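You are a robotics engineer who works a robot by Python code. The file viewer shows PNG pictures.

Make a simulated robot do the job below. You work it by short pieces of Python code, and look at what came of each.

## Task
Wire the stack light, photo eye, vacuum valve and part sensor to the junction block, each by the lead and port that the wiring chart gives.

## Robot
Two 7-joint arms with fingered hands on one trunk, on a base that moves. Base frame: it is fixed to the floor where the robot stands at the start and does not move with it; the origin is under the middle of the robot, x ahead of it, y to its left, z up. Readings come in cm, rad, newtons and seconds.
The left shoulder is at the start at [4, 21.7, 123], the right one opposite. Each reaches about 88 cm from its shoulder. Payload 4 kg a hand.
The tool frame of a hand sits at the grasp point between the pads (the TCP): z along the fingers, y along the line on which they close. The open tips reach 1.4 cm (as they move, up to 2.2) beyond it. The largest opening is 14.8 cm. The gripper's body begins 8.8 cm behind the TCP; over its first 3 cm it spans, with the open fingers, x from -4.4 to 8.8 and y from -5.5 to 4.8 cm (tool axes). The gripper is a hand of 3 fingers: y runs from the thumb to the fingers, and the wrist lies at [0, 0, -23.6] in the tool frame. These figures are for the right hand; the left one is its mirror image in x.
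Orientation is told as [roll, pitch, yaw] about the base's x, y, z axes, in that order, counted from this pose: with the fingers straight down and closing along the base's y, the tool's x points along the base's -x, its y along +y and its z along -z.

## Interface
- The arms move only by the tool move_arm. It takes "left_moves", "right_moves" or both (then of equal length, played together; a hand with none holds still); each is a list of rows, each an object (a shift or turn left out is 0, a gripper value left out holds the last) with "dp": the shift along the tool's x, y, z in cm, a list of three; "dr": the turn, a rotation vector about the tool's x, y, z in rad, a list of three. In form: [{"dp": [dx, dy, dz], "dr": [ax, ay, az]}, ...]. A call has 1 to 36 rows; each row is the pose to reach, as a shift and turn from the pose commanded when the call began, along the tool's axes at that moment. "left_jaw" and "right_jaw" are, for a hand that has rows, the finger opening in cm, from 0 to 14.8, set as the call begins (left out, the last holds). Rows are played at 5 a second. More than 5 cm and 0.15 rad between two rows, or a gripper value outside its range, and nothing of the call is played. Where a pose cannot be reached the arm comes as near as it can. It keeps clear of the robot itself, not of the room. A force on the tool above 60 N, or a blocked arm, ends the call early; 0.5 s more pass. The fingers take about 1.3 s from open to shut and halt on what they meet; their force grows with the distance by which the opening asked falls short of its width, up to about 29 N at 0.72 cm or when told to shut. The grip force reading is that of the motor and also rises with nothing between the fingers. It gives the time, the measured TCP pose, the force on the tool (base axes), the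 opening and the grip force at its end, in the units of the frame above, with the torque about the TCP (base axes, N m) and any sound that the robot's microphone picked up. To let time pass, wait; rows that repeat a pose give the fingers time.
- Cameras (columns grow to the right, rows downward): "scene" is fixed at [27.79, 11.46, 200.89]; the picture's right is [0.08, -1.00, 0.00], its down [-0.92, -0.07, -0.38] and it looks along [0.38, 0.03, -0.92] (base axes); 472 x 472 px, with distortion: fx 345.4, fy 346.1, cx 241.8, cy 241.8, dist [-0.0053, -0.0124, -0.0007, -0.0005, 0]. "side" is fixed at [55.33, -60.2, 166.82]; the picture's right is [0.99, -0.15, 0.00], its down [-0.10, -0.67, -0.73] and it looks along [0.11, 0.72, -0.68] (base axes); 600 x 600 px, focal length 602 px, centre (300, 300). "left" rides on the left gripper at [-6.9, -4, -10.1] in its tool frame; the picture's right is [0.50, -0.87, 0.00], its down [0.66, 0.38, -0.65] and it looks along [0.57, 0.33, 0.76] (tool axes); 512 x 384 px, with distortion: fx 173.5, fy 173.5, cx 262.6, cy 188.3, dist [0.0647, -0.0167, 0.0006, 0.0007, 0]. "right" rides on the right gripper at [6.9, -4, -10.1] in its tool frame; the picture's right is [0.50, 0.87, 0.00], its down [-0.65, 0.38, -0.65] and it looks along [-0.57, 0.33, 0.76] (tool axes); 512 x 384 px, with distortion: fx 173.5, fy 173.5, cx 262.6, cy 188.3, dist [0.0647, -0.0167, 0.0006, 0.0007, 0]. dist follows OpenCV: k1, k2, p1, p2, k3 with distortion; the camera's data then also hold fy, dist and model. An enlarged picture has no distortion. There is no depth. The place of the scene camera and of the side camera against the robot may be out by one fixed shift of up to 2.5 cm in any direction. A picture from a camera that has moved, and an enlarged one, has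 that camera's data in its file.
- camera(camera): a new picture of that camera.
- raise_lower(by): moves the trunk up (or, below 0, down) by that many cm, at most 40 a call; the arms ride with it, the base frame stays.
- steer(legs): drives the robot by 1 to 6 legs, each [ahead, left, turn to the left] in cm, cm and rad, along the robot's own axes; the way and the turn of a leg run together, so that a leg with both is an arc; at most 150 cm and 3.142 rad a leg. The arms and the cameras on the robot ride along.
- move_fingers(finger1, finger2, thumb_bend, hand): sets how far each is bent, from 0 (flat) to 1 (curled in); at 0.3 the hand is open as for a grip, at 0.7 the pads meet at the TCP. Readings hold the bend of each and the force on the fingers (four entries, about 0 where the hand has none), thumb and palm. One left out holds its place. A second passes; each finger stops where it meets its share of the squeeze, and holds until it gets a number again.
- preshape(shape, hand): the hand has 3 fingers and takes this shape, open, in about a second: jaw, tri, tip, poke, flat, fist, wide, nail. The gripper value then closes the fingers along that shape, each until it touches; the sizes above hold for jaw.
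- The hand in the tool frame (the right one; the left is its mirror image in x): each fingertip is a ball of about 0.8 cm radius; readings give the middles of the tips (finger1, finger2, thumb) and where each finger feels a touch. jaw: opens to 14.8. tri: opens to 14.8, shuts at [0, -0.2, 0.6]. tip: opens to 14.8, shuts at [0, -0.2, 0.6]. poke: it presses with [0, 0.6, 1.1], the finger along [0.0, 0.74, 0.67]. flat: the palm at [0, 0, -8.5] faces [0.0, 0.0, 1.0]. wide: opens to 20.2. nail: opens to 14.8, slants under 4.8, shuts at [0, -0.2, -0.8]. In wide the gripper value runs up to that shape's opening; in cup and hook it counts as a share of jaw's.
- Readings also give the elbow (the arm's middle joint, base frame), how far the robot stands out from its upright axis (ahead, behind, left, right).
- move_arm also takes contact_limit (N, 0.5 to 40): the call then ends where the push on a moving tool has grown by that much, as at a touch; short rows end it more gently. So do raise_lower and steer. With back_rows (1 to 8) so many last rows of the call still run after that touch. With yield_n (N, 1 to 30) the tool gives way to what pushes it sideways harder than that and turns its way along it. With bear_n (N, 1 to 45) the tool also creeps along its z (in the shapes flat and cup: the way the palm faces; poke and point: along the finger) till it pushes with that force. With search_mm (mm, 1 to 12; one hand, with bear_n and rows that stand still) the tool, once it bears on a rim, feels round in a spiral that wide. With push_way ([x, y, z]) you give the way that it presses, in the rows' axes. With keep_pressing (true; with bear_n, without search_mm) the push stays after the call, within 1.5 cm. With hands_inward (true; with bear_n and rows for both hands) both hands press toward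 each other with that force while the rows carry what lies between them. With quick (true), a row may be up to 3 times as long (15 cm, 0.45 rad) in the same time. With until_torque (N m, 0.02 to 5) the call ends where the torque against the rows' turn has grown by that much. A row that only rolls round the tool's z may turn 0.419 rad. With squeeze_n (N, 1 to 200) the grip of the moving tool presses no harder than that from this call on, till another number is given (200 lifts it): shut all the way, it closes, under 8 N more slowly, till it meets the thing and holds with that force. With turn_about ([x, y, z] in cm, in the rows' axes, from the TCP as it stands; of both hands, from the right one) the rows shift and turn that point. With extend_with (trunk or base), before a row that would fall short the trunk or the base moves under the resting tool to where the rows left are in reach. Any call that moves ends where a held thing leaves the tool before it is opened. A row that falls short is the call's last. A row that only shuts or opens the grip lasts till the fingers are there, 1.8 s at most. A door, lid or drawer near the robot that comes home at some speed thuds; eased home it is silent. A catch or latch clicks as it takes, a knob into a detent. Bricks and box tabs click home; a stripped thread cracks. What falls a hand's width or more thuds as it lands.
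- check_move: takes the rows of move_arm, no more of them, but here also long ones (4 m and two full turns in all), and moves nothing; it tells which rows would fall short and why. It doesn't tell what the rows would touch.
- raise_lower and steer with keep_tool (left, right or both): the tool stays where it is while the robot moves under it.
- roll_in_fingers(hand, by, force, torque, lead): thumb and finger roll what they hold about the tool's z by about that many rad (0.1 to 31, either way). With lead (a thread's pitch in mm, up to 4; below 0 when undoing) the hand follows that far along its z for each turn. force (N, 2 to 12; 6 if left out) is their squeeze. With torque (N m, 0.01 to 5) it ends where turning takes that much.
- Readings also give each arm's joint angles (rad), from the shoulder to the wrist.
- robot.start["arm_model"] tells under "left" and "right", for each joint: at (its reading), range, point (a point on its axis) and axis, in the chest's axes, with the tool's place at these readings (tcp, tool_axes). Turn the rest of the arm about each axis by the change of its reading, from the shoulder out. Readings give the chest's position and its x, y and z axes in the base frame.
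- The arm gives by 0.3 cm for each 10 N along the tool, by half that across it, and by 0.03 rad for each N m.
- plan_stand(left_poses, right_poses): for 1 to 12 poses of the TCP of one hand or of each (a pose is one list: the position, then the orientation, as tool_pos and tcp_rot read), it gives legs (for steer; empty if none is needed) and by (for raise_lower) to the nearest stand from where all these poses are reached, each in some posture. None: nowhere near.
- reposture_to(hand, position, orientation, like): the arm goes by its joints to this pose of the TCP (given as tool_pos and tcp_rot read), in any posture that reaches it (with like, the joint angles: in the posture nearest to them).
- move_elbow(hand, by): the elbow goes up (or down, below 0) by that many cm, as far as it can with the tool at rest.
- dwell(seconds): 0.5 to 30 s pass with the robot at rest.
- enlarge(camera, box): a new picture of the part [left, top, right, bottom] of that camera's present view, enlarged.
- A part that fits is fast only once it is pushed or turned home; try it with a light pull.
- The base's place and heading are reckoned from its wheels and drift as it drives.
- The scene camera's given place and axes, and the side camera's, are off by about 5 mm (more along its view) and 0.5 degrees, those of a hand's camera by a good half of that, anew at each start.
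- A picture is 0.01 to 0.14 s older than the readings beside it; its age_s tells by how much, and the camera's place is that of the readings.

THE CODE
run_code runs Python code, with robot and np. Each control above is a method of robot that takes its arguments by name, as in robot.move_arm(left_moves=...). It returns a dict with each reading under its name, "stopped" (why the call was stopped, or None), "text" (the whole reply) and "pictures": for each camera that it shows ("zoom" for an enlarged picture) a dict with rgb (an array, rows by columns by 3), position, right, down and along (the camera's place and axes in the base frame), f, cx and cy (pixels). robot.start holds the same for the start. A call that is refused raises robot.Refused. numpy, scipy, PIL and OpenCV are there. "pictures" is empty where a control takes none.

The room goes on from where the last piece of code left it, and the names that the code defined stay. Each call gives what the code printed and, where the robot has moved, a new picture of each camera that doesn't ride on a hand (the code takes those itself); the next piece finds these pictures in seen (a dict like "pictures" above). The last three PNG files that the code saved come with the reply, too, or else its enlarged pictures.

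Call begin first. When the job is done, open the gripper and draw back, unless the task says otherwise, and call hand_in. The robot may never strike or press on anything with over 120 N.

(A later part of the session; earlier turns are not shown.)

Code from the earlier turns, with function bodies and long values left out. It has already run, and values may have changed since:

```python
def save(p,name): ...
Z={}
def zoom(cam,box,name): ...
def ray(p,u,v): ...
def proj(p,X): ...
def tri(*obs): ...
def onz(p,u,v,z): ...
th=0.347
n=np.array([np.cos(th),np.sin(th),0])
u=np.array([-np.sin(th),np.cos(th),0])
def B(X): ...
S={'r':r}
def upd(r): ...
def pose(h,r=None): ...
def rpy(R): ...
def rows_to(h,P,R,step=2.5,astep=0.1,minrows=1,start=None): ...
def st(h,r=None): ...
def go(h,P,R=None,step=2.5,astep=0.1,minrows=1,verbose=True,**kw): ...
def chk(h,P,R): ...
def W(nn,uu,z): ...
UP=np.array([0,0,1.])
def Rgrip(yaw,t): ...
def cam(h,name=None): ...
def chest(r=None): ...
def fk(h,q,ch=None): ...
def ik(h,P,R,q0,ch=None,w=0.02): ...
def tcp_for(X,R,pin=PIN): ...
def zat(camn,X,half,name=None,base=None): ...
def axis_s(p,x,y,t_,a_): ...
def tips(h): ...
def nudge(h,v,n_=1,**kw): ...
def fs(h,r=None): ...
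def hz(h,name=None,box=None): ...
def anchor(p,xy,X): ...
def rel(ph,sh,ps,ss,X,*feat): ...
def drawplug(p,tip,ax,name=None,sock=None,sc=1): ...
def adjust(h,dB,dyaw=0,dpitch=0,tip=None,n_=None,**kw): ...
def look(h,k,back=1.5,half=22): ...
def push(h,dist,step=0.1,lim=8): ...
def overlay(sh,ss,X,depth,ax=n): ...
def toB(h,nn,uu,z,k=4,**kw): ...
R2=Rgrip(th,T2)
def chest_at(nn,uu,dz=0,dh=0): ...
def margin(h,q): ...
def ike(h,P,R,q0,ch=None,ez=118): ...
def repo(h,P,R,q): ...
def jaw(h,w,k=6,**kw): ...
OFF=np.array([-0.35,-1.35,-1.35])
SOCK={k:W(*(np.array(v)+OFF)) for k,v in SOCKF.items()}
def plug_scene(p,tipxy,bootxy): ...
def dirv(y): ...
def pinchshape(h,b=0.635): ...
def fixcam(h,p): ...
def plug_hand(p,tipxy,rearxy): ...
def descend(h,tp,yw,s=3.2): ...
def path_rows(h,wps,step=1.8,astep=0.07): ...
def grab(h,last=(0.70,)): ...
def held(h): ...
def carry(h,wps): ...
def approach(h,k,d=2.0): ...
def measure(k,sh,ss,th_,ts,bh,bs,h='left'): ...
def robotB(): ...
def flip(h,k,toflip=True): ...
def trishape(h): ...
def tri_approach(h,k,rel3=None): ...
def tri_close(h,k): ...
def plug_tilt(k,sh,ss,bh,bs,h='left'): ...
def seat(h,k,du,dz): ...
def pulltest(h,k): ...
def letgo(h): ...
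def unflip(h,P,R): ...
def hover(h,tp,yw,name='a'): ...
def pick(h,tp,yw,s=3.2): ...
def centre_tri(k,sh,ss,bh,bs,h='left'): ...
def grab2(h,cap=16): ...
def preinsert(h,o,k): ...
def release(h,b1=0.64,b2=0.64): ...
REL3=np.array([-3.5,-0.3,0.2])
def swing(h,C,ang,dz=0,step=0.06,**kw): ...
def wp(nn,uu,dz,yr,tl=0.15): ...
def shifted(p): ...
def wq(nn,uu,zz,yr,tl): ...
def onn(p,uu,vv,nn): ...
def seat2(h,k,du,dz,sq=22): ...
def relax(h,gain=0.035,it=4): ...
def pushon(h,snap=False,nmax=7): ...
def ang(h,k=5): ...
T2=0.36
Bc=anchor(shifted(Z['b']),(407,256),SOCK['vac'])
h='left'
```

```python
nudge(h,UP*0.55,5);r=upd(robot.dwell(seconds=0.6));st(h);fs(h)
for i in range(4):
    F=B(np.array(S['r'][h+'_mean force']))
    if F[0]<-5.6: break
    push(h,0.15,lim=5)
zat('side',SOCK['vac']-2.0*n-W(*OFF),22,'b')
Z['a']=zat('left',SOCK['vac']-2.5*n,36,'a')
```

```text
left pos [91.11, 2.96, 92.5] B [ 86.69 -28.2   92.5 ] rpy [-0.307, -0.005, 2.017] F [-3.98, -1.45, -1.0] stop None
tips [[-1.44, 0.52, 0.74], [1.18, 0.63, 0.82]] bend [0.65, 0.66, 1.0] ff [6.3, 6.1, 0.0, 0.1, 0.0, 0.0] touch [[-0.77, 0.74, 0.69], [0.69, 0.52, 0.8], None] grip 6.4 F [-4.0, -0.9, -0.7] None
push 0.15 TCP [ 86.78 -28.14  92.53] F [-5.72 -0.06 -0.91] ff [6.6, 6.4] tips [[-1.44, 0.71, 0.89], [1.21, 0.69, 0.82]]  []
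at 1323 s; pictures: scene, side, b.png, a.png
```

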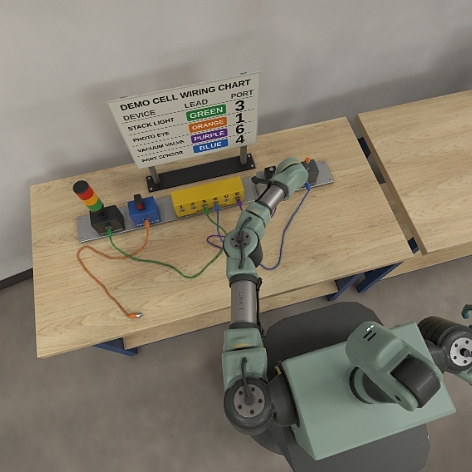

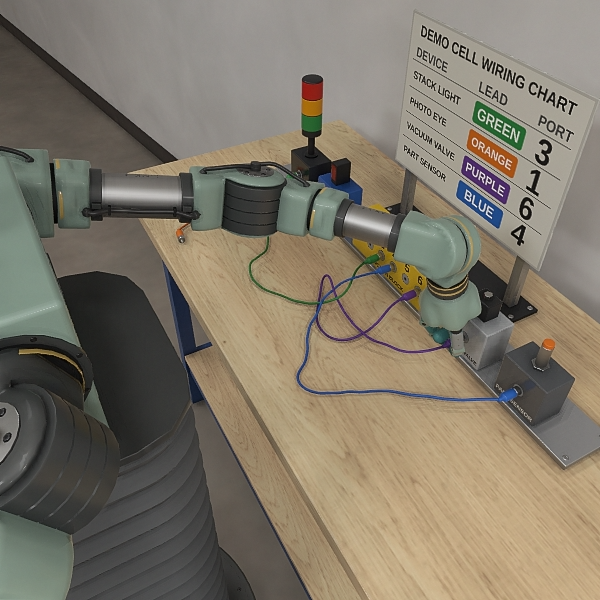

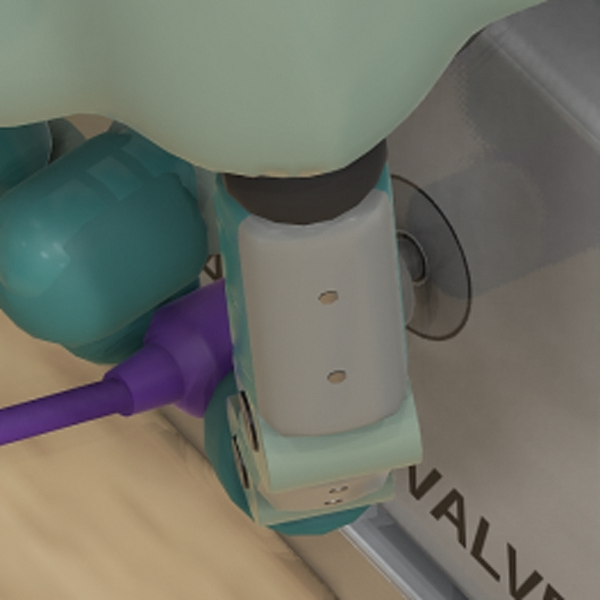

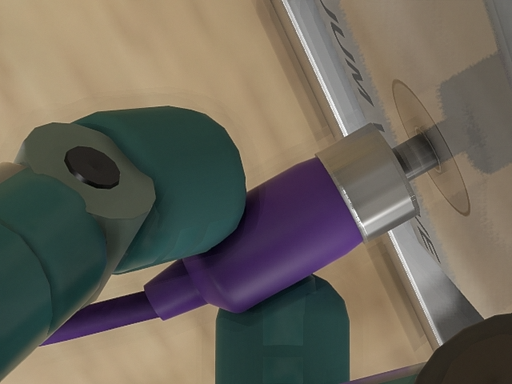

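```python
nudge(h,UP*0.12,2);push(h,0.15,lim=5)
release('left',0.64,0.64)
zat('side',SOCK['vac']-2.0*n-W(*OFF),22,'c')
go('left',W(76,-28,104),Rgrip(th,0.75))
trishape('left')
k='vac';Pt=SOCK[k]+W(*REL3)
go('left',Pt+UP*9-n*3,R2,verbose=False)
el=S['r']['left_elbow'][2]
if el<118: upd(robot.move_elbow(hand='left',by=float(min(12,120-el))))
go('left',Pt+UP*4-n*0.5,R2,step=1.2,contact_limit=5)
go('left',Pt+UP*2.3-n*0.2,R2,step=0.5,contact_limit=3);fs('left')
print(S['r']['left_joint angles'],B(np.array(S['r']['left_elbow'])))
look('left',k,back=3,half=30);
```

```text
push 0.15 TCP [ 86.95 -28.19  92.59] F [-6.91  0.19 -0.5 ] ff [6.7, 6.7] tips [[-1.44, 0.71, 0.89], [1.21, 0.69, 0.82]]  []
push 0.15 TCP [ 86.91 -28.17  92.77] F [-7.25  0.04 -0.76] ff [6.6, 6.7] tips [[-1.44, 0.71, 0.89], [1.21, 0.69, 0.82]]  []
left pos [91.08, 2.97, 92.68] B [ 86.66 -28.18  92.68] rpy [-0.309, -0.005, 2.016] F [-2.48, -0.84, -0.99] stop None
tips [[-1.82, 1.22, 0.83], [1.56, 0.86, 0.59]] bend [0.63, 0.64, 1.0] ff [0.0, 0.1, 0.0, 0.1, 0.0, 0.2] touch None grip 0.1 F [-0.4, 1.0, 0.0] None
left pos [90.12, 2.81, 96.63] B [ 85.7  -28.01  96.63] rpy [-0.311, -0.003, 2.017] F [0.2, -0.3, -1.2] stop None
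left pos [81.05, -0.69, 104.06] B [ 75.98 -28.21 104.06] rpy [-0.752, 0.003, 1.919] F [-0.7, 0.1, -0.9] stop None
   err [-0.06  0.2  -0.06] 0.004
left pos [90.2, 2.66, 95.53] B [ 85.73 -28.17  95.53] rpy [-1.292, -0.001, 1.919] F [-0.1, -0.3, 0.8] stop None
   err [-0.14 -0.09  0.07] 0.002
left pos [90.1, 2.57, 93.92] B [ 85.6  -28.22  93.92] rpy [-1.292, 0.0, 1.917] F [0.2, -0.3, -0.1] stop None
   err [ 0.25  0.1  -0.02] 0.001
tips [[-1.89, 1.13, 0.6], [1.88, 1.12, 0.58]] bend [0.62, 0.62, 0.62] ff [0.0, 0.1, 0.0, 0.0, 0.0, 0.1] touch None grip 0.0 F [0.2, -0.3, -0.1] None
[1.386, -0.049, -2.126, 1.464, 0.641, -1.747, -0.487] [ 60.6   -4.72 115.6 ]
at 1344 s; pictures: scene, side, c.png, a.png, b.png
```

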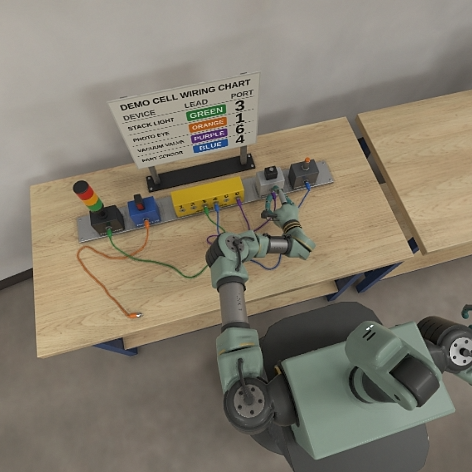

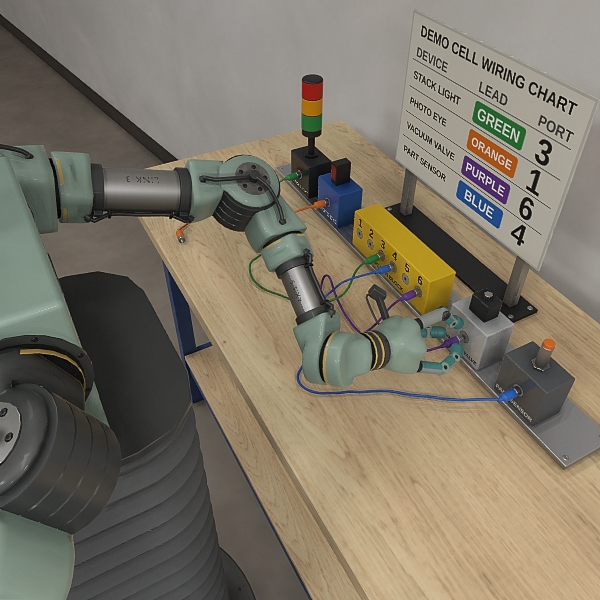

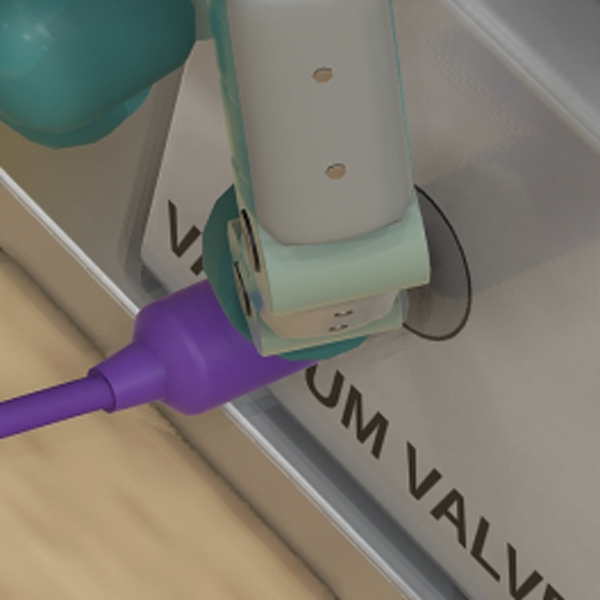

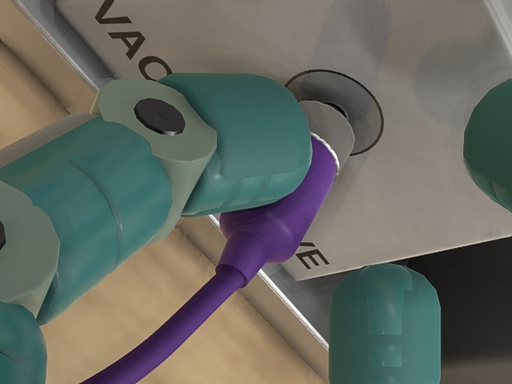

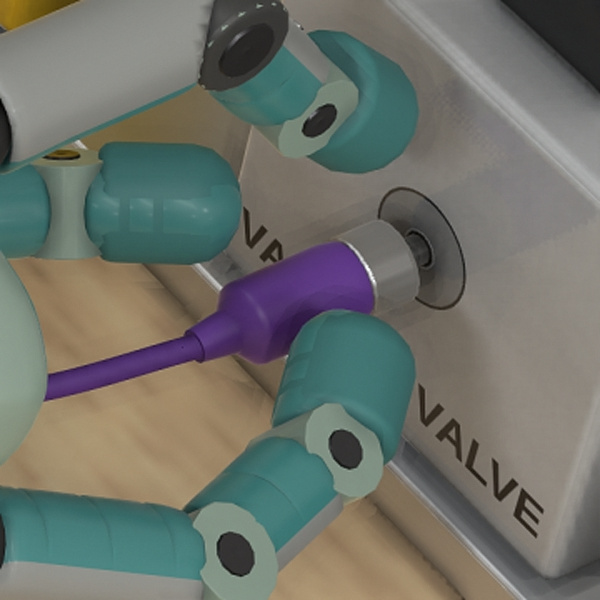

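```python
ph=fixcam('left',Z['a'])
out,A,Bc=rel(ph,(334,112),Z['b'],(420,247),SOCK[k],((233,272),(197,345)))
d=B(out[0]);k_=3.1/abs(d[0])
g=B(SOCK[k]-(A['position']-ph['position']))+d*k_;print(g,d*k_)
Pt=W(86.15,g[1]-0.25,g[2]+0.3)
go('left',Pt+UP*2.2,R2,step=0.3,contact_limit=3)
go('left',Pt,R2,step=0.3,contact_limit=2.5);fs('left')
look('left',k,back=3,half=30);
```

```text
hand cam shift [-0.    0.21 -0.16]
rel [-4.48  0.26 -0.41] [0.02, 0.02]
[ 86.47 -27.93  91.27] [-3.1   0.18 -0.29]
left pos [90.63, 2.72, 93.73] B [ 86.15 -28.26  93.73] rpy [-1.29, 0.0, 1.917] F [0.0, 0.0, 0.1] stop None
   err [-0.03  0.07  0.04] 0.002
left pos [90.55, 3.01, 91.68] B [ 86.18 -27.96  91.68] rpy [-1.29, -0.001, 1.917] F [0.1, -0.2, 0.0] stop None
   err [ 0.05 -0.22 -0.11] 0.002
tips [[-1.89, 1.13, 0.6], [1.88, 1.12, 0.58]] bend [0.62, 0.62, 0.62] ff [0.0, 0.0, 0.0, 0.0, 0.0, 0.1] touch None grip 0.0 F [0.1, -0.2, 0.0] None
at 1347 s; pictures: scene, side, a.png, b.png
```

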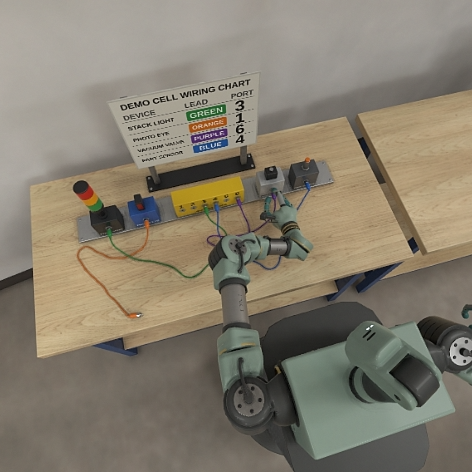

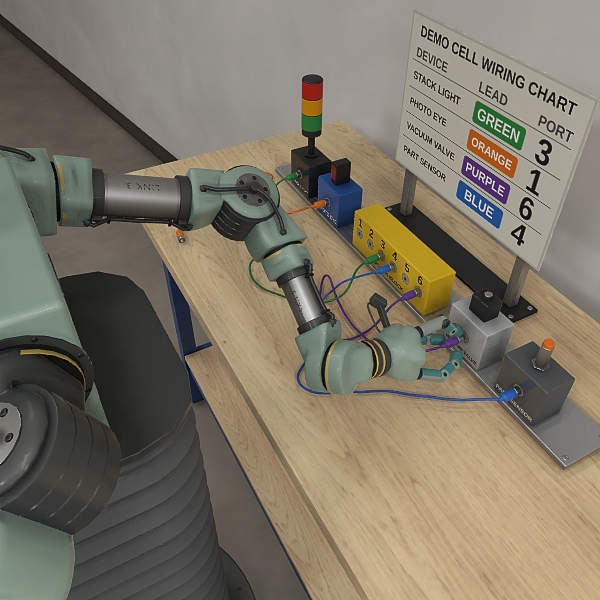

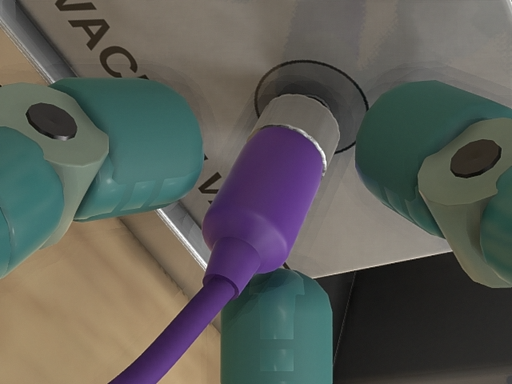

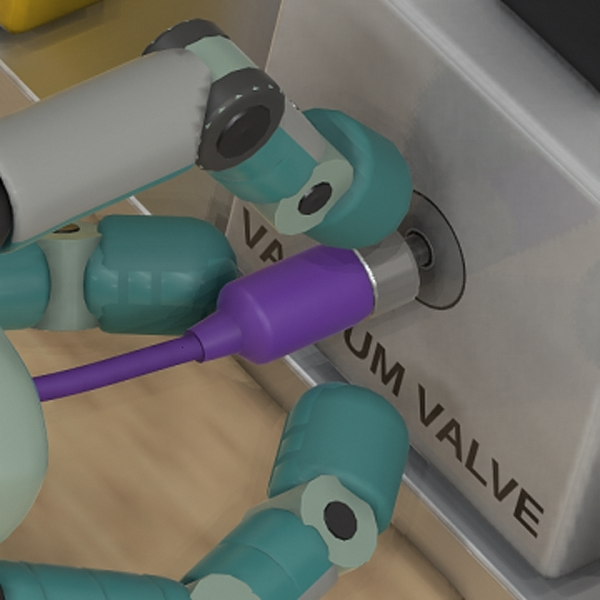

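```python
nudge('left',W(0.05,-0.08,0),1)
tri_close('left',k)
```

```text
tips [[-1.34, 0.67, 0.64], [1.14, 0.63, 0.63]] bend [0.66, 0.67, 0.67] ff [4.8, 3.4, 0.0, 0.0, 3.4, 0.0] touch [[-0.79, 0.45, 0.59], [0.59, 0.31, 0.51], [0.0, -0.68, 0.78]] grip 4.1 F [0.3, 1.2, 0.3] None
left pos [90.58, 2.85, 91.59] B [ 86.15 -28.12  91.59] rpy [-1.29, 0.0, 1.919] F [-0.24, 0.71, -0.04] stop None
at 1350 s; pictures: scene, side, a.png, b.png
```

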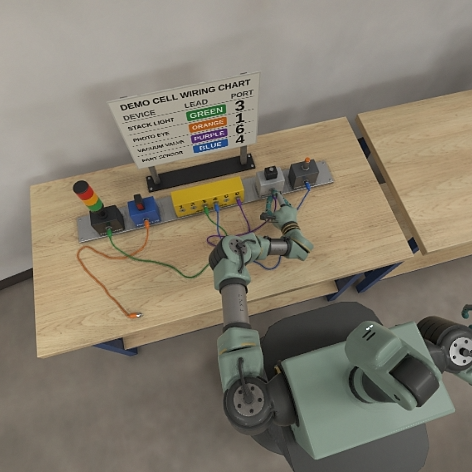

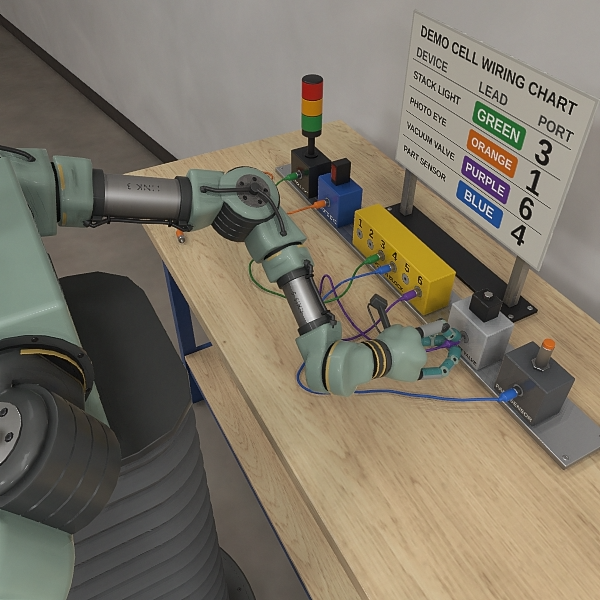

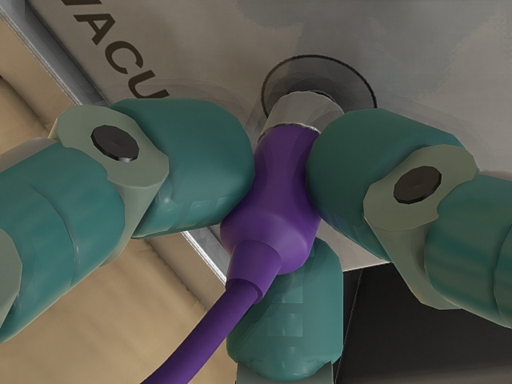

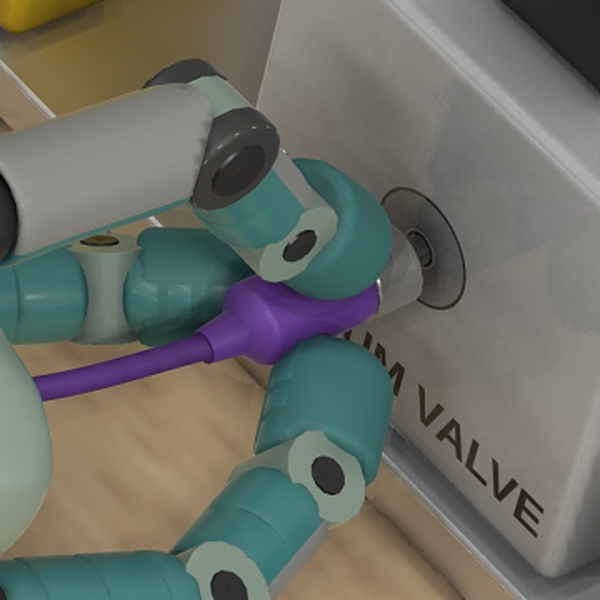

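```python
du,dz=plug_tilt(k,(319,101),(420,247),(243,289),(206,346))
nudge('left',-u*du-UP*dz*0.9,3)
jaw('left',0,k=8,squeeze_n=22);fs('left');st('left')
sn=pushon('left',nmax=10)
look('left',k,back=3,half=30);
```

```text
hand cam shift [ 0.    0.06 -0.05]
rel [-4.54  0.02 -0.21] [0.05, 0.05]
grip point off axis 0.01274360053711972 -0.14454842736444226
tips [[-1.21, 0.7, 0.5], [1.1, 0.6, 0.62]] bend [0.67, 0.68, 0.67] ff [16.0, 15.0, 0.0, 0.0, 13.7, 0.1] touch [[-0.77, 0.34, 0.5], [0.62, 0.4, 0.53], [-0.03, -0.73, 0.59]] grip 15.7 F [-1.4, 0.1, -1.0] None
left pos [90.77, 2.82, 91.8] B [ 86.32 -28.22  91.8 ] rpy [-1.29, 0.0, 1.917] F [-1.48, -0.17, -0.33] stop None
push 0.2 TCP [ 86.36 -28.24  91.78] F [-4.43  0.86  0.53] ff [21.0, 20.1] tips [[-1.21, 0.7, 0.5], [1.05, 0.56, 0.49]]  []
push 0.2 TCP [ 86.23 -28.13  91.77] F [-7.09  1.11  0.01] ff [21.5, 20.5] tips [[-1.21, 0.7, 0.5], [1.05, 0.56, 0.49]]  []
push 0.2 TCP [ 86.48 -28.17  91.79] F [-9.84  1.64  0.2 ] ff [22.2, 20.7] tips [[-1.21, 0.7, 0.5], [1.05, 0.56, 0.49]]  []
push 0.2 TCP [ 86.43 -28.24  91.97] F [-11.87   1.86   0.96] ff [23.7, 21.9] tips [[-1.07, 0.67, 0.65], [1.05, 0.56, 0.49]]  []
push 0.2 TCP [ 86.58 -28.22  91.91] F [-13.17   2.08   0.94] ff [24.1, 22.5] tips [[-1.07, 0.67, 0.65], [1.05, 0.56, 0.49]]  []
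push 0.2 TCP [ 86.88 -28.24  91.86] F [-10.47   1.25   0.09] ff [24.1, 22.5] tips [[-1.07, 0.67, 0.65], [1.03, 0.7, 0.48]]  ['heard: snap']
push 0.2 TCP [ 86.91 -28.26  91.83] F [-14.09   2.82   0.48] ff [24.7, 22.6] tips [[-1.07, 0.67, 0.65], [1.01, 0.63, 0.5]]  []
SNAP True
at 1362 s; pictures: scene, side, a.png, b.png
```

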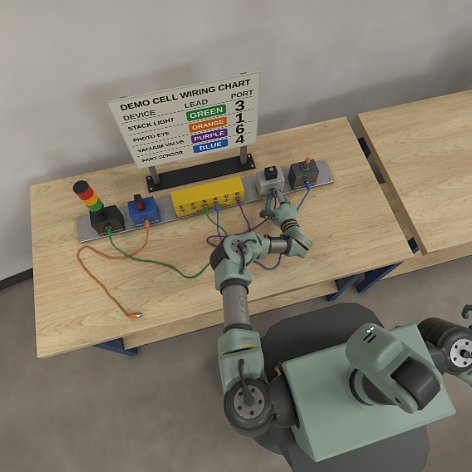

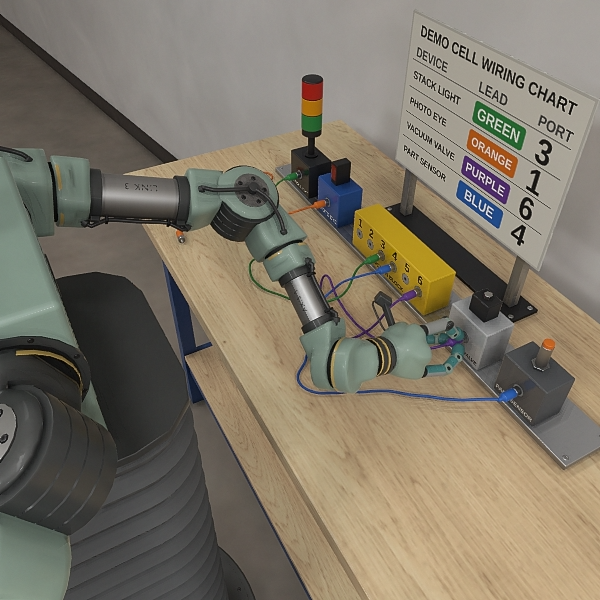

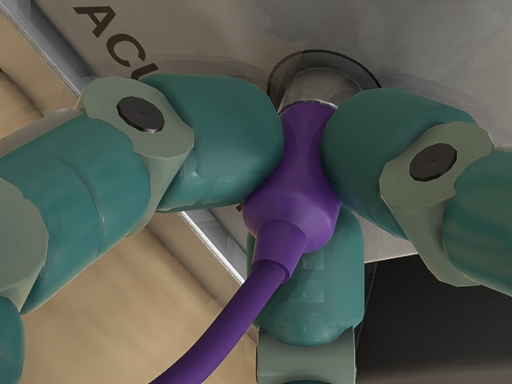

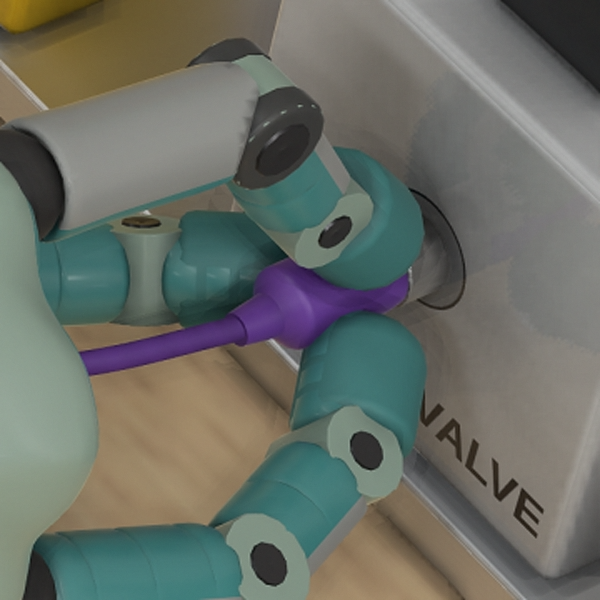

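```python
nudge('left',u*0.08,1);push('left',0.15,lim=15)
pulltest('left','vac')
jaw('left',3.0,k=6);fs('left')
nudge('left',UP*5-n*1,8,contact_limit=4);st('left')
go('left',W(72,-40,112),Rgrip(th,0.75))
zat('scene',W(68,20,87),50,'a')
zat('scene',W(60,26,87),16,'c')
zat('side',W(72,16,87),75,'b');
```

```text
push 0.15 TCP [ 86.92 -28.24  91.83] F [-15.83   2.06   0.63] ff [24.6, 22.9] tips [[-1.07, 0.67, 0.65], [1.0, 0.67, 0.52]]  []
push -0.5 TCP [ 86.88 -28.22  91.82] F [-8.99  0.56 -0.28] ff [23.3, 22.7] tips [[-1.07, 0.67, 0.65], [1.01, 0.68, 0.5]]  []
push -0.5 TCP [ 86.83 -28.22  91.84] F [ 0.54 -1.98 -1.71] ff [21.3, 22.0] tips [[-1.07, 0.67, 0.65], [1.01, 0.68, 0.5]]  []
push -0.19808313116682166 TCP [ 86.8  -28.18  91.86] F [ 3.14 -1.86 -1.31] ff [20.6, 21.5] tips [[-1.07, 0.67, 0.65], [1.01, 0.68, 0.5]]  []
push 0.7 TCP [ 86.88 -28.24  91.85] F [-8.56  0.45  0.76] ff [22.3, 21.5] tips [[-1.13, 0.68, 0.54], [1.01, 0.68, 0.5]]  []
push -0.37790257253447995 TCP [ 86.85 -28.22  91.87] F [-2.05 -0.19 -0.83] ff [21.8, 21.7] tips [[-1.09, 0.72, 0.56], [1.01, 0.68, 0.5]]  []
tips [[-2.05, 1.13, 0.62], [1.98, 1.06, 0.58]] bend [0.62, 0.62, 0.62] ff [0.0, 0.0, 0.0, 0.0, 0.0, 0.0] touch None grip 0.0 F [0.3, -0.1, -0.6] None
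left pos [90.55, 2.85, 96.95] B [ 86.12 -28.11  96.95] rpy [-1.29, -0.001, 1.919] F [0.7, -0.9, -0.6] stop None
left pos [81.33, -13.1, 111.84] B [ 72.03 -39.98 111.84] rpy [-0.746, 0.005, 1.924] F [-0.2, 0.3, -0.1] stop None
   err [-0.02 -0.03  0.16] 0.009
at 1379 s; pictures: scene, side, a.png, c.png, b.png
```

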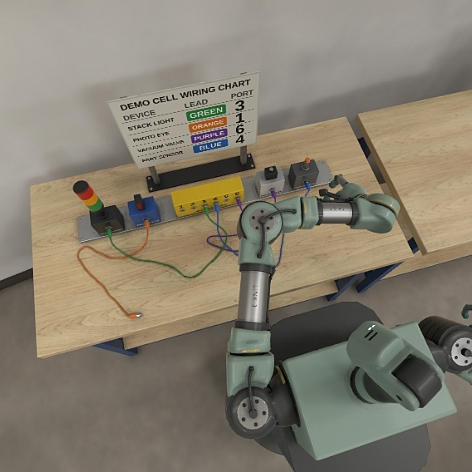

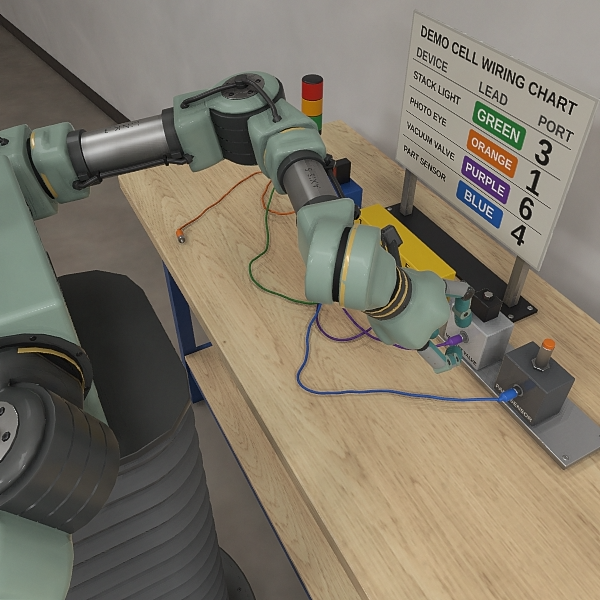

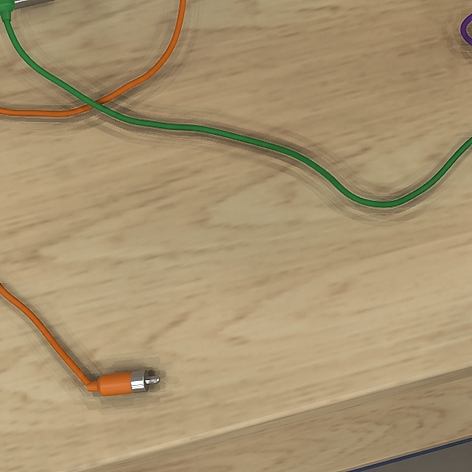

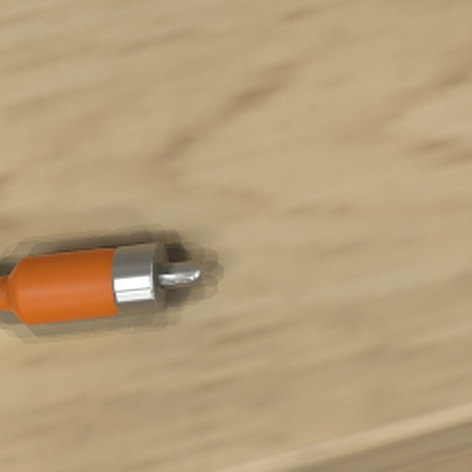

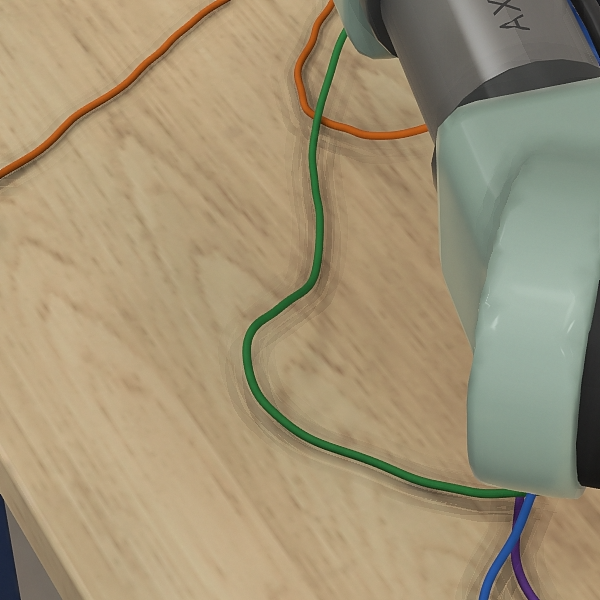

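```python
tp,yw=plug_scene(Z['a'],(158,379),(87,388))
go('left',W(64,-14,113),Rgrip(th,0.5))
upd(robot.steer(legs=[[0,24,0]]));print(robotB(),S['r']['robot x, y, heading'],S['r']['stopped'])
pinchshape('left',0.64)
q=np.array([1.5,0.9,-1.3,2.0,-1.7,1.5,-0.7])
for yr,tl,G_ in ((yw-th,T2,tp-3*dirv(yw)),(-1.2,T2,W(68,18,90)),(-0.5,T2,W(78,9,92)),(0,T2,SOCK['p1']-3*n)):
    R=Rgrip(th+yr,tl);q,e,el=ike('left',tcp_for(G_,R),R,q,ez=120);print(tl,round(yr,2),q.round(2),round(e,2),B(el))
```

```text
tip [58.75 25.41 86.65] len 4.85 yaw rel -1.714
left pos [64.91, 8.7, 113.07] B [ 64.   -13.89 113.07] rpy [-0.502, 0.003, 1.917] F [0.4, 0.7, 0.3] stop None
   err [ 0.04 -0.1  -0.07] 0.004
[21.3   1.82  0.  ] [19.41, 8.95, 0.354] None
[[-1.68, 0.93, 0.6], [1.71, 0.95, 0.57], [0.0, 2.91, -3.88]]
0.36 -1.71 [ 1.35  1.13 -1.79  2.   -1.86  1.17 -1.24] 0.0 [ 42.32  54.91 119.55]
0.36 -1.2 [ 1.43  0.83 -1.75  1.93 -2.05  1.15 -0.4 ] 0.0 [ 51.07  48.21 119.87]
0.36 -0.5 [ 1.47  0.46 -1.71  1.65 -2.3   1.32  0.4 ] 0.0 [ 58.45  36.91 120.29]
0.36 0 [ 1.48  0.15 -1.76  1.11 -2.27  1.37  0.68] 0.0 [ 61.11  25.67 120.5 ]
at 1388 s; pictures: scene, side
```

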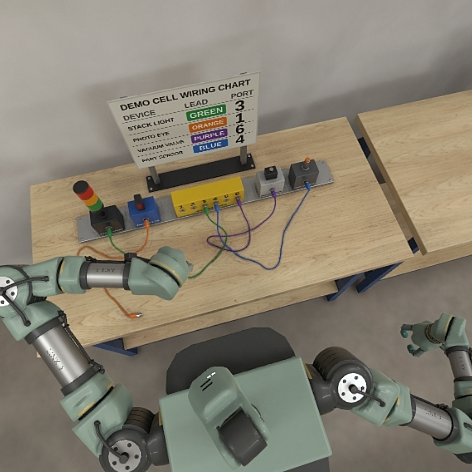

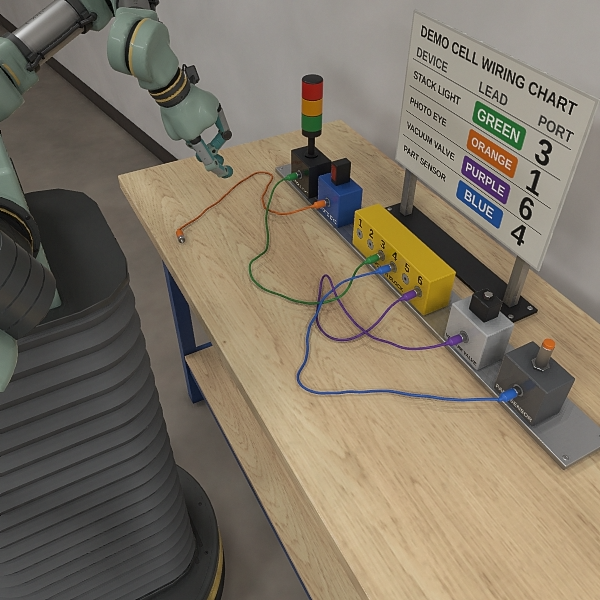

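```python
go('left',W(63,10,112),Rgrip(th-0.4,0.36))
unflip('left',W(63,12,112),Rgrip(th-1.1,T2))
R=Rgrip(yw,T2);G=tp-3.2*dirv(yw)
go('left',tcp_for(G+UP*12-dirv(yw)*3.5,R),R)
el=S['r']['left_elbow'][2]
go('left',tcp_for(G+UP*4.5-dirv(yw)*3.5,R),R,step=1.2,contact_limit=4)
print(S['r']['left_joint angles'],B(np.array(S['r']['left_elbow'])))
Z['a']=fixcam('left',zat('left',G+dirv(yw)*0.7,38,'a'))
```

```text
left pos [55.88, 30.82, 111.88] B [ 63.03   9.98 111.88] rpy [-0.359, 0.004, 1.519] F [0.1, -0.2, -0.2] stop None
   err [-0.04  0.01  0.12] 0.004
[ 1.54  0.71 -1.16  2.17 -2.11  1.9  -0.25] 0.0 [ 54.06  45.13 124.48]
left pos [55.08, 32.69, 111.96] B [ 62.91  12.01 111.96] rpy [-0.359, -0.002, 0.821] F [-0.5, 0.0, 0.2] stop None
[1.536, 0.716, -1.157, 2.192, -2.112, 1.911, -0.236] [ 54.43  45.41 124.75]
left pos [45.69, 49.81, 99.44] B [59.91 31.3  99.44] rpy [-0.365, 0.006, 0.207] F [-1.4, 0.3, -0.2] stop None
   err [-0.31 -0.01  0.1 ] 0.008
left pos [45.35, 49.81, 92.03] B [59.59 31.42 92.03] rpy [-0.358, -0.001, 0.198] F [0.3, 0.0, -0.1] stop None
   err [ 0.03 -0.01  0.01] 0.006
[1.101, 1.22, -1.325, 1.998, -1.925, 1.492, -1.454] [ 38.85  56.54 118.05]
at 1403 s; pictures: scene, side, a.png
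```

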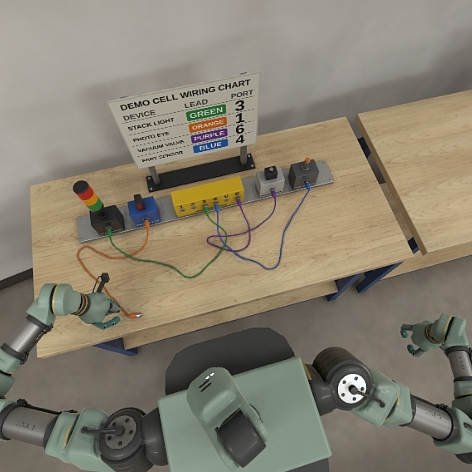

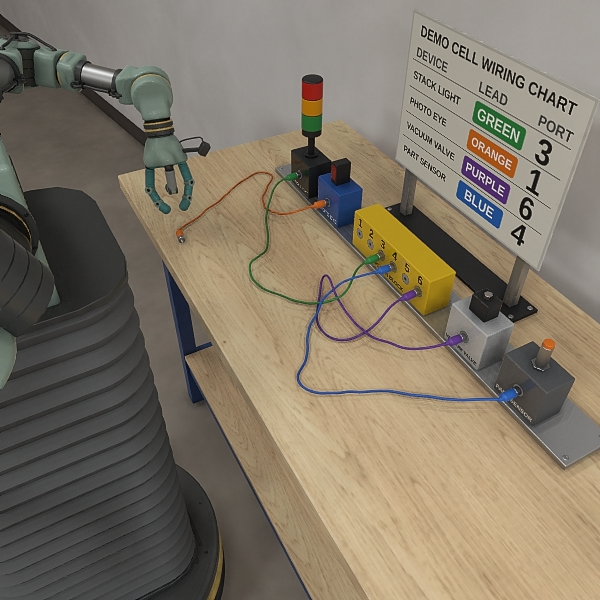

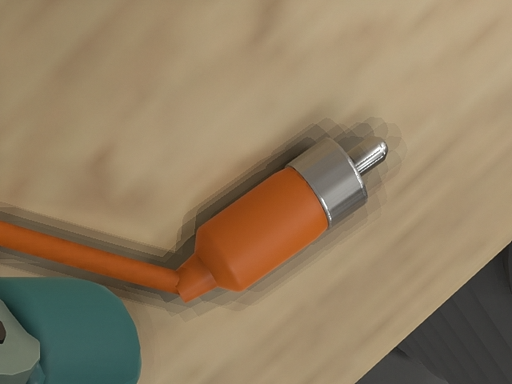

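```python
h='left'
tp,yw=plug_hand(Z['a'],(384,147),(183,288))
R=Rgrip(yw,T2);G=tp-3.2*dirv(yw)
go(h,tcp_for(G+UP*3,R),R,step=1.2,verbose=False)
go(h,tcp_for(G+UP*0.9,R),R,step=0.7,contact_limit=3)
e=tcp_for(G+UP*0.9,R)-pose(h)[0];e[2]=0;nudge(h,0.6*e)
Z['a']=fixcam(h,hz(h,'a'))
nudge(h,[0,0,0],1,squeeze_n=9)
upd(robot.move_fingers(finger1=0.65,finger2=0.65,hand=h))
nudge(h,-UP*1.6,16,contact_limit=3.0);st(h);fs(h)
upd(robot.move_fingers(finger1=0.70,finger2=0.70,hand=h));upd(robot.dwell(seconds=1.2));fs(h);st(h)
nudge(h,[0,0,0],1,squeeze_n=16)
for b_ in (0.71,0.72,0.725):
    upd(robot.move_fingers(finger1=b_,finger2=b_,hand=h));upd(robot.dwell(seconds=1));fs(h)
    if min(S['r'][h+'_finger forces'][:2])>5.8: break
st(h)
if held(h): nudge(h,UP*0.8,4);ang(h,4)
hz(h,'b');
```

```text
tip [58.44 25.53 86.65] len 4.81 yaw rel -1.741
left pos [45.72, 46.29, 88.2] B [58.74 27.98 88.2 ] rpy [-0.357, -0.003, 0.176] F [0.1, -0.9, -0.2] stop None
   err [0.11 0.1  0.24] 0.004
left pos [45.88, 46.39, 87.89] B [58.92 28.02 87.89] rpy [-0.357, -0.001, 0.177] F [-0.7, 0.3, 1.8] stop stopped in row 8 (left hand): the force on the tool changed by as much as was asked; the commanded pose now lies on the row's line, as far along as the tool got
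tips [[-1.49, 0.98, 0.56], [1.49, 0.82, 0.64]] bend [0.65, 0.65, 1.0] ff [0.1, 1.5, 0.0, 0.0, 0.1, 0.0] touch [None, [1.12, 1.24, 1.44], None] grip 0.6 F [-0.7, 0.3, 1.8] stopped in row 8 (left hand): the force on the tool changed by as much as was asked; the commanded pose now lies on the row's line, as far along as the tool got
tips [[-1.29, 0.73, 0.83], [1.43, 0.77, 0.69]] bend [0.65, 0.65, 1.0] ff [4.8, 2.3, 0.1, 0.0, 0.0, 0.0] touch [[-0.79, 0.9, 1.32], [0.74, 0.85, 0.73], None] grip 3.5 F [0.7, -0.3, 2.9] None
left pos [45.87, 46.34, 87.98] B [58.9  27.98 87.98] rpy [-0.361, -0.005, 0.178] F [1.02, 0.63, 3.35] stop None
tips [[-1.26, 0.6, 0.77], [1.39, 0.54, 0.8]] bend [0.66, 0.65, 1.0] ff [5.6, 7.1, 0.0, 0.0, 0.1, 0.1] touch [[-0.64, 0.62, 0.91], [0.86, 0.69, 1.13], None] grip 6.0 F [0.6, 2.3, 3.7] None
tips [[-1.32, 0.35, 0.77], [1.32, 0.42, 0.74]] bend [0.67, 0.66, 1.0] ff [6.5, 6.7, 0.0, 0.0, 0.0, 0.0] touch [[-0.71, 0.42, 0.84], [0.76, 0.54, 0.88], None] grip 6.8 F [-0.3, 1.5, 2.1] None
left pos [45.8, 46.42, 88.01] B [58.86 28.08 88.01] rpy [-0.361, -0.003, 0.178] F [0.12, 1.08, 2.26] stop None
below [0.16 0.18] ff [[5.8, 5.8], [5.8, 5.8]] gap 2.64 F [-0.24, -0.14, -0.5] z 88.64
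at 1421 s; pictures: scene, side, a.png, b.png
```

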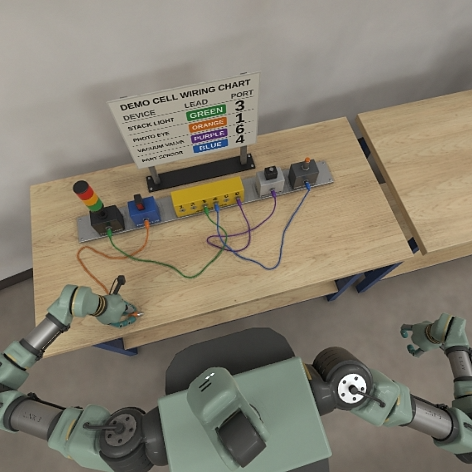

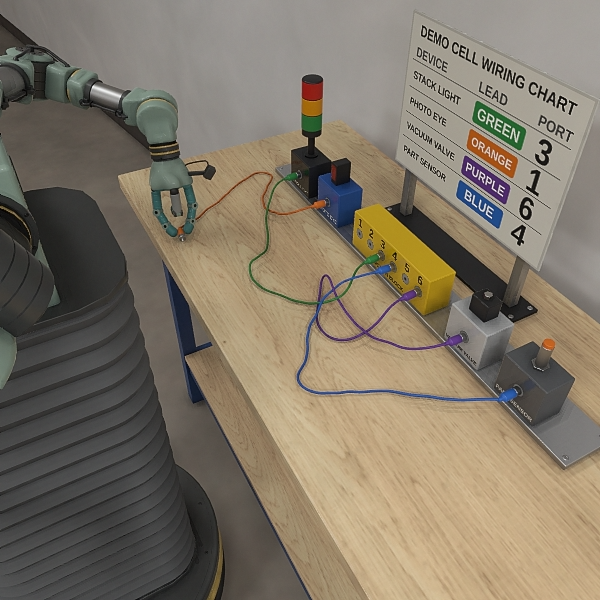

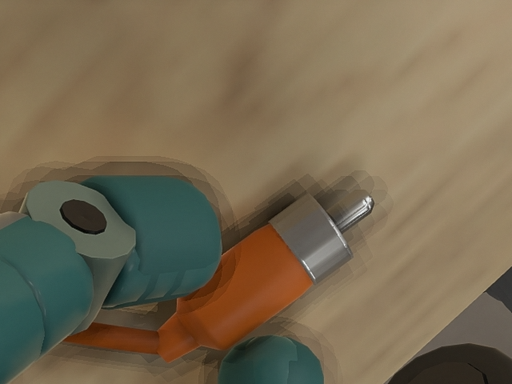

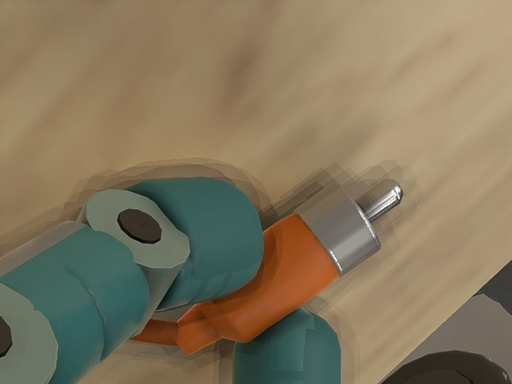

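```python
ok=carry('left',[wq(62.5,25,88.8,-1.55,T2),wq(66.5,19,90.5,-1.3,T2),wq(70.5,13,92,-1.1,T2),wq(76,8,92,-0.85,T2),wq(80.5,4.5,90.5,-0.6,T2)])
print(ok,S['r']['left_joint angles'],B(np.array(S['r']['left_elbow'])));ang('left',2)
hz('left','a');zat('side',W(78,14,88),70,'b');
```

```text
left pos [50.28, 44.39, 89.59] B [62.38 24.65 89.59] rpy [-0.362, -0.004, 0.367] F [-0.5, 0.1, -0.6] stop None
   err [0.07 0.16 0.02] 0.005
tips [[-1.32, 0.35, 0.77], [1.32, 0.42, 0.74]] bend [0.67, 0.66, 1.0] ff [5.9, 5.6, 0.1, 0.1, 0.0, 0.1] touch [[-0.85, 0.41, 0.95], [0.77, 0.47, 0.95], None] grip 5.9 F [-0.5, 0.1, -0.6] None
left pos [56.19, 40.27, 91.36] B [66.54 18.76 91.36] rpy [-0.356, 0.002, 0.614] F [0.3, 0.1, -0.1] stop None
   err [ 0.02  0.03 -0.05] 0.006
tips [[-1.32, 0.35, 0.77], [1.32, 0.42, 0.74]] bend [0.67, 0.66, 1.0] ff [5.8, 5.7, 0.0, 0.1, 0.0, 0.1] touch [[-0.78, 0.42, 0.93], [0.77, 0.55, 0.85], None] grip 5.9 F [0.3, 0.1, -0.1] None
left pos [62.01, 36.09, 92.86] B [70.59 12.85 92.86] rpy [-0.365, 0.001, 0.82] F [-0.4, -0.3, -0.6] stop None
   err [ 0.03 -0.05 -0.05] 0.006
tips [[-1.25, 0.39, 0.85], [1.32, 0.42, 0.74]] bend [0.67, 0.66, 1.0] ff [5.8, 5.6, 0.0, 0.0, 0.1, 0.1] touch [[-0.7, 0.49, 0.89], [0.85, 0.42, 0.9], None] grip 5.7 F [-0.4, -0.3, -0.6] None
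left pos [68.99, 33.37, 92.71] B [76.23  7.92 92.71] rpy [-0.358, 0.003, 1.068] F [0.9, -0.5, -1.3] stop None
   err [-0.04 -0.11  0.1 ] 0.004
tips [[-1.25, 0.39, 0.85], [1.32, 0.42, 0.74]] bend [0.67, 0.66, 1.0] ff [5.8, 5.6, 0.0, 0.0, 0.1, 0.1] touch [[-0.73, 0.43, 1.01], [0.8, 0.48, 0.92], None] grip 5.7 F [0.9, -0.5, -1.3] None
left pos [74.31, 31.61, 91.33] B [80.63  4.45 91.33] rpy [-0.36, -0.005, 1.317] F [1.0, -0.4, -0.3] stop None
   err [ 0.08 -0.06 -0.02] 0.005
tips [[-1.25, 0.39, 0.85], [1.32, 0.42, 0.74]] bend [0.67, 0.66, 1.0] ff [5.6, 5.6, 0.0, 0.1, 0.1, 0.1] touch [[-0.66, 0.41, 0.86], [0.8, 0.51, 0.93], None] grip 6.1 F [1.0, -0.4, -0.3] None
True [1.183, 0.33, -1.293, 1.497, -2.613, 1.627, 0.01] [ 57.89  32.23 111.75]
below [0.02 0.16] ff [[5.6, 5.6], [5.8, 5.7]] gap 2.57 F [0.24, 0.35, -0.41] z 91.38
at 1431 s; pictures: scene, side, a.png, b.png
```

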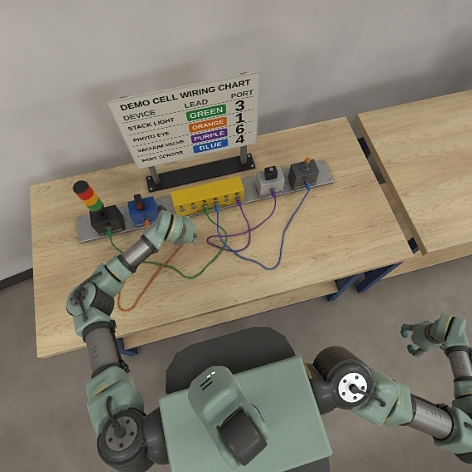

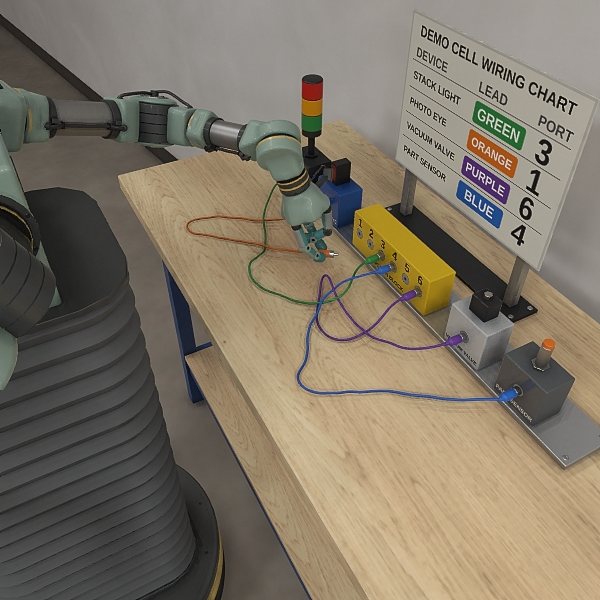

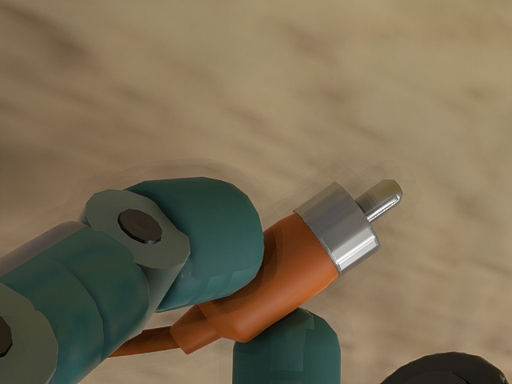

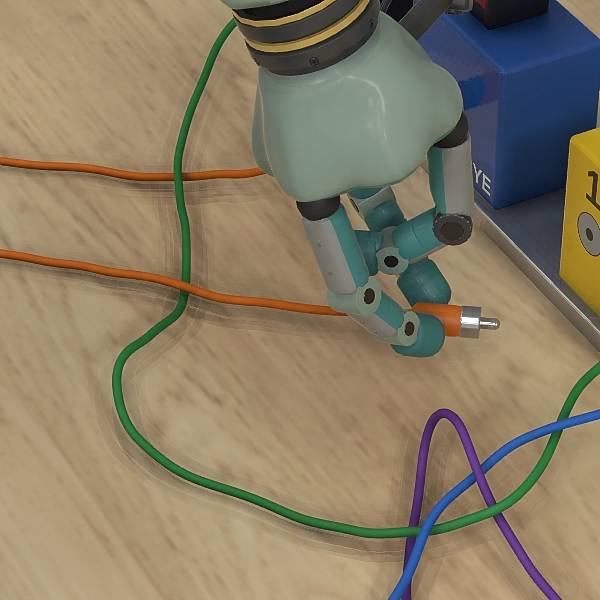

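```python
upd(robot.move_elbow(hand='left',by=8));print(S['r']['left_joint angles'],B(np.array(S['r']['left_elbow'])));fs('left')
TIP=np.array([0,-2.65,1.9]);Rin=Rgrip(th,0.34)
ok=carry('left',[wq(81.5,4.8,91,-0.3,T2),(tcp_for(SOCK['p1']-3.5*n,Rin,TIP),Rin)])
if ok:
    go('left',tcp_for(SOCK['p1']-1.8*n+UP*0.1,Rin,TIP),Rin,step=0.4,contact_limit=3);fs('left')
    print(S['r']['left_joint angles'],B(np.array(S['r']['left_elbow'])))
    look('left','p1',back=2.0)
```

```text
[1.477, 0.34, -1.766, 1.496, -2.213, 1.223, 0.318] [ 60.01  32.88 120.16]
tips [[-1.25, 0.39, 0.85], [1.32, 0.42, 0.74]] bend [0.67, 0.66, 1.0] ff [5.7, 5.5, 0.0, 0.0, 0.1, 0.1] touch [[-0.73, 0.39, 0.96], [0.8, 0.46, 0.92], None] grip 5.3 F [-0.4, 0.6, 0.0] None
left pos [75.43, 32.17, 91.75] B [81.87  4.6  91.75] rpy [-0.356, -0.003, 1.619] F [-0.7, -0.4, 0.7] stop None
   err [-0.19  0.07  0.06] 0.005
tips [[-1.25, 0.39, 0.85], [1.32, 0.42, 0.74]] bend [0.67, 0.66, 1.0] ff [5.7, 5.5, 0.0, 0.0, 0.0, 0.0] touch [[-0.68, 0.39, 0.97], [0.83, 0.55, 0.91], None] grip 5.4 F [-0.7, -0.4, 0.7] None
left pos [76.33, 32.91, 92.34] B [82.97  4.99 92.34] rpy [-0.343, 0.001, 1.914] F [0.9, -0.7, -0.4] stop None
   err [-0.04 -0.    0.1 ] 0.005
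tips [[-1.25, 0.39, 0.85], [1.32, 0.42, 0.74]] bend [0.67, 0.66, 1.0] ff [5.6, 5.3, 0.0, 0.0, 0.1, 0.0] touch [[-0.73, 0.39, 0.82], [0.8, 0.47, 0.97], None] grip 5.7 F [0.9, -0.7, -0.4] None
left pos [77.91, 33.49, 92.57] B [84.66  5.   92.57] rpy [-0.341, -0.001, 1.921] F [-0.5, -0.6, 0.3] stop None
   err [-0.02 -0.   -0.03] 0.004
tips [[-1.25, 0.39, 0.85], [1.32, 0.42, 0.74]] bend [0.67, 0.66, 1.0] ff [5.6, 5.5, 0.0, 0.0, 0.0, 0.0] touch [[-0.67, 0.39, 0.88], [0.89, 0.51, 1.0], None] grip 5.7 F [-0.5, -0.6, 0.3] None
[1.492, 0.202, -1.749, 1.288, -2.328, 1.442, 0.77] [ 61.06  28.18 120.58]
at 1437 s; pictures: scene, side, a.png, b.png
```

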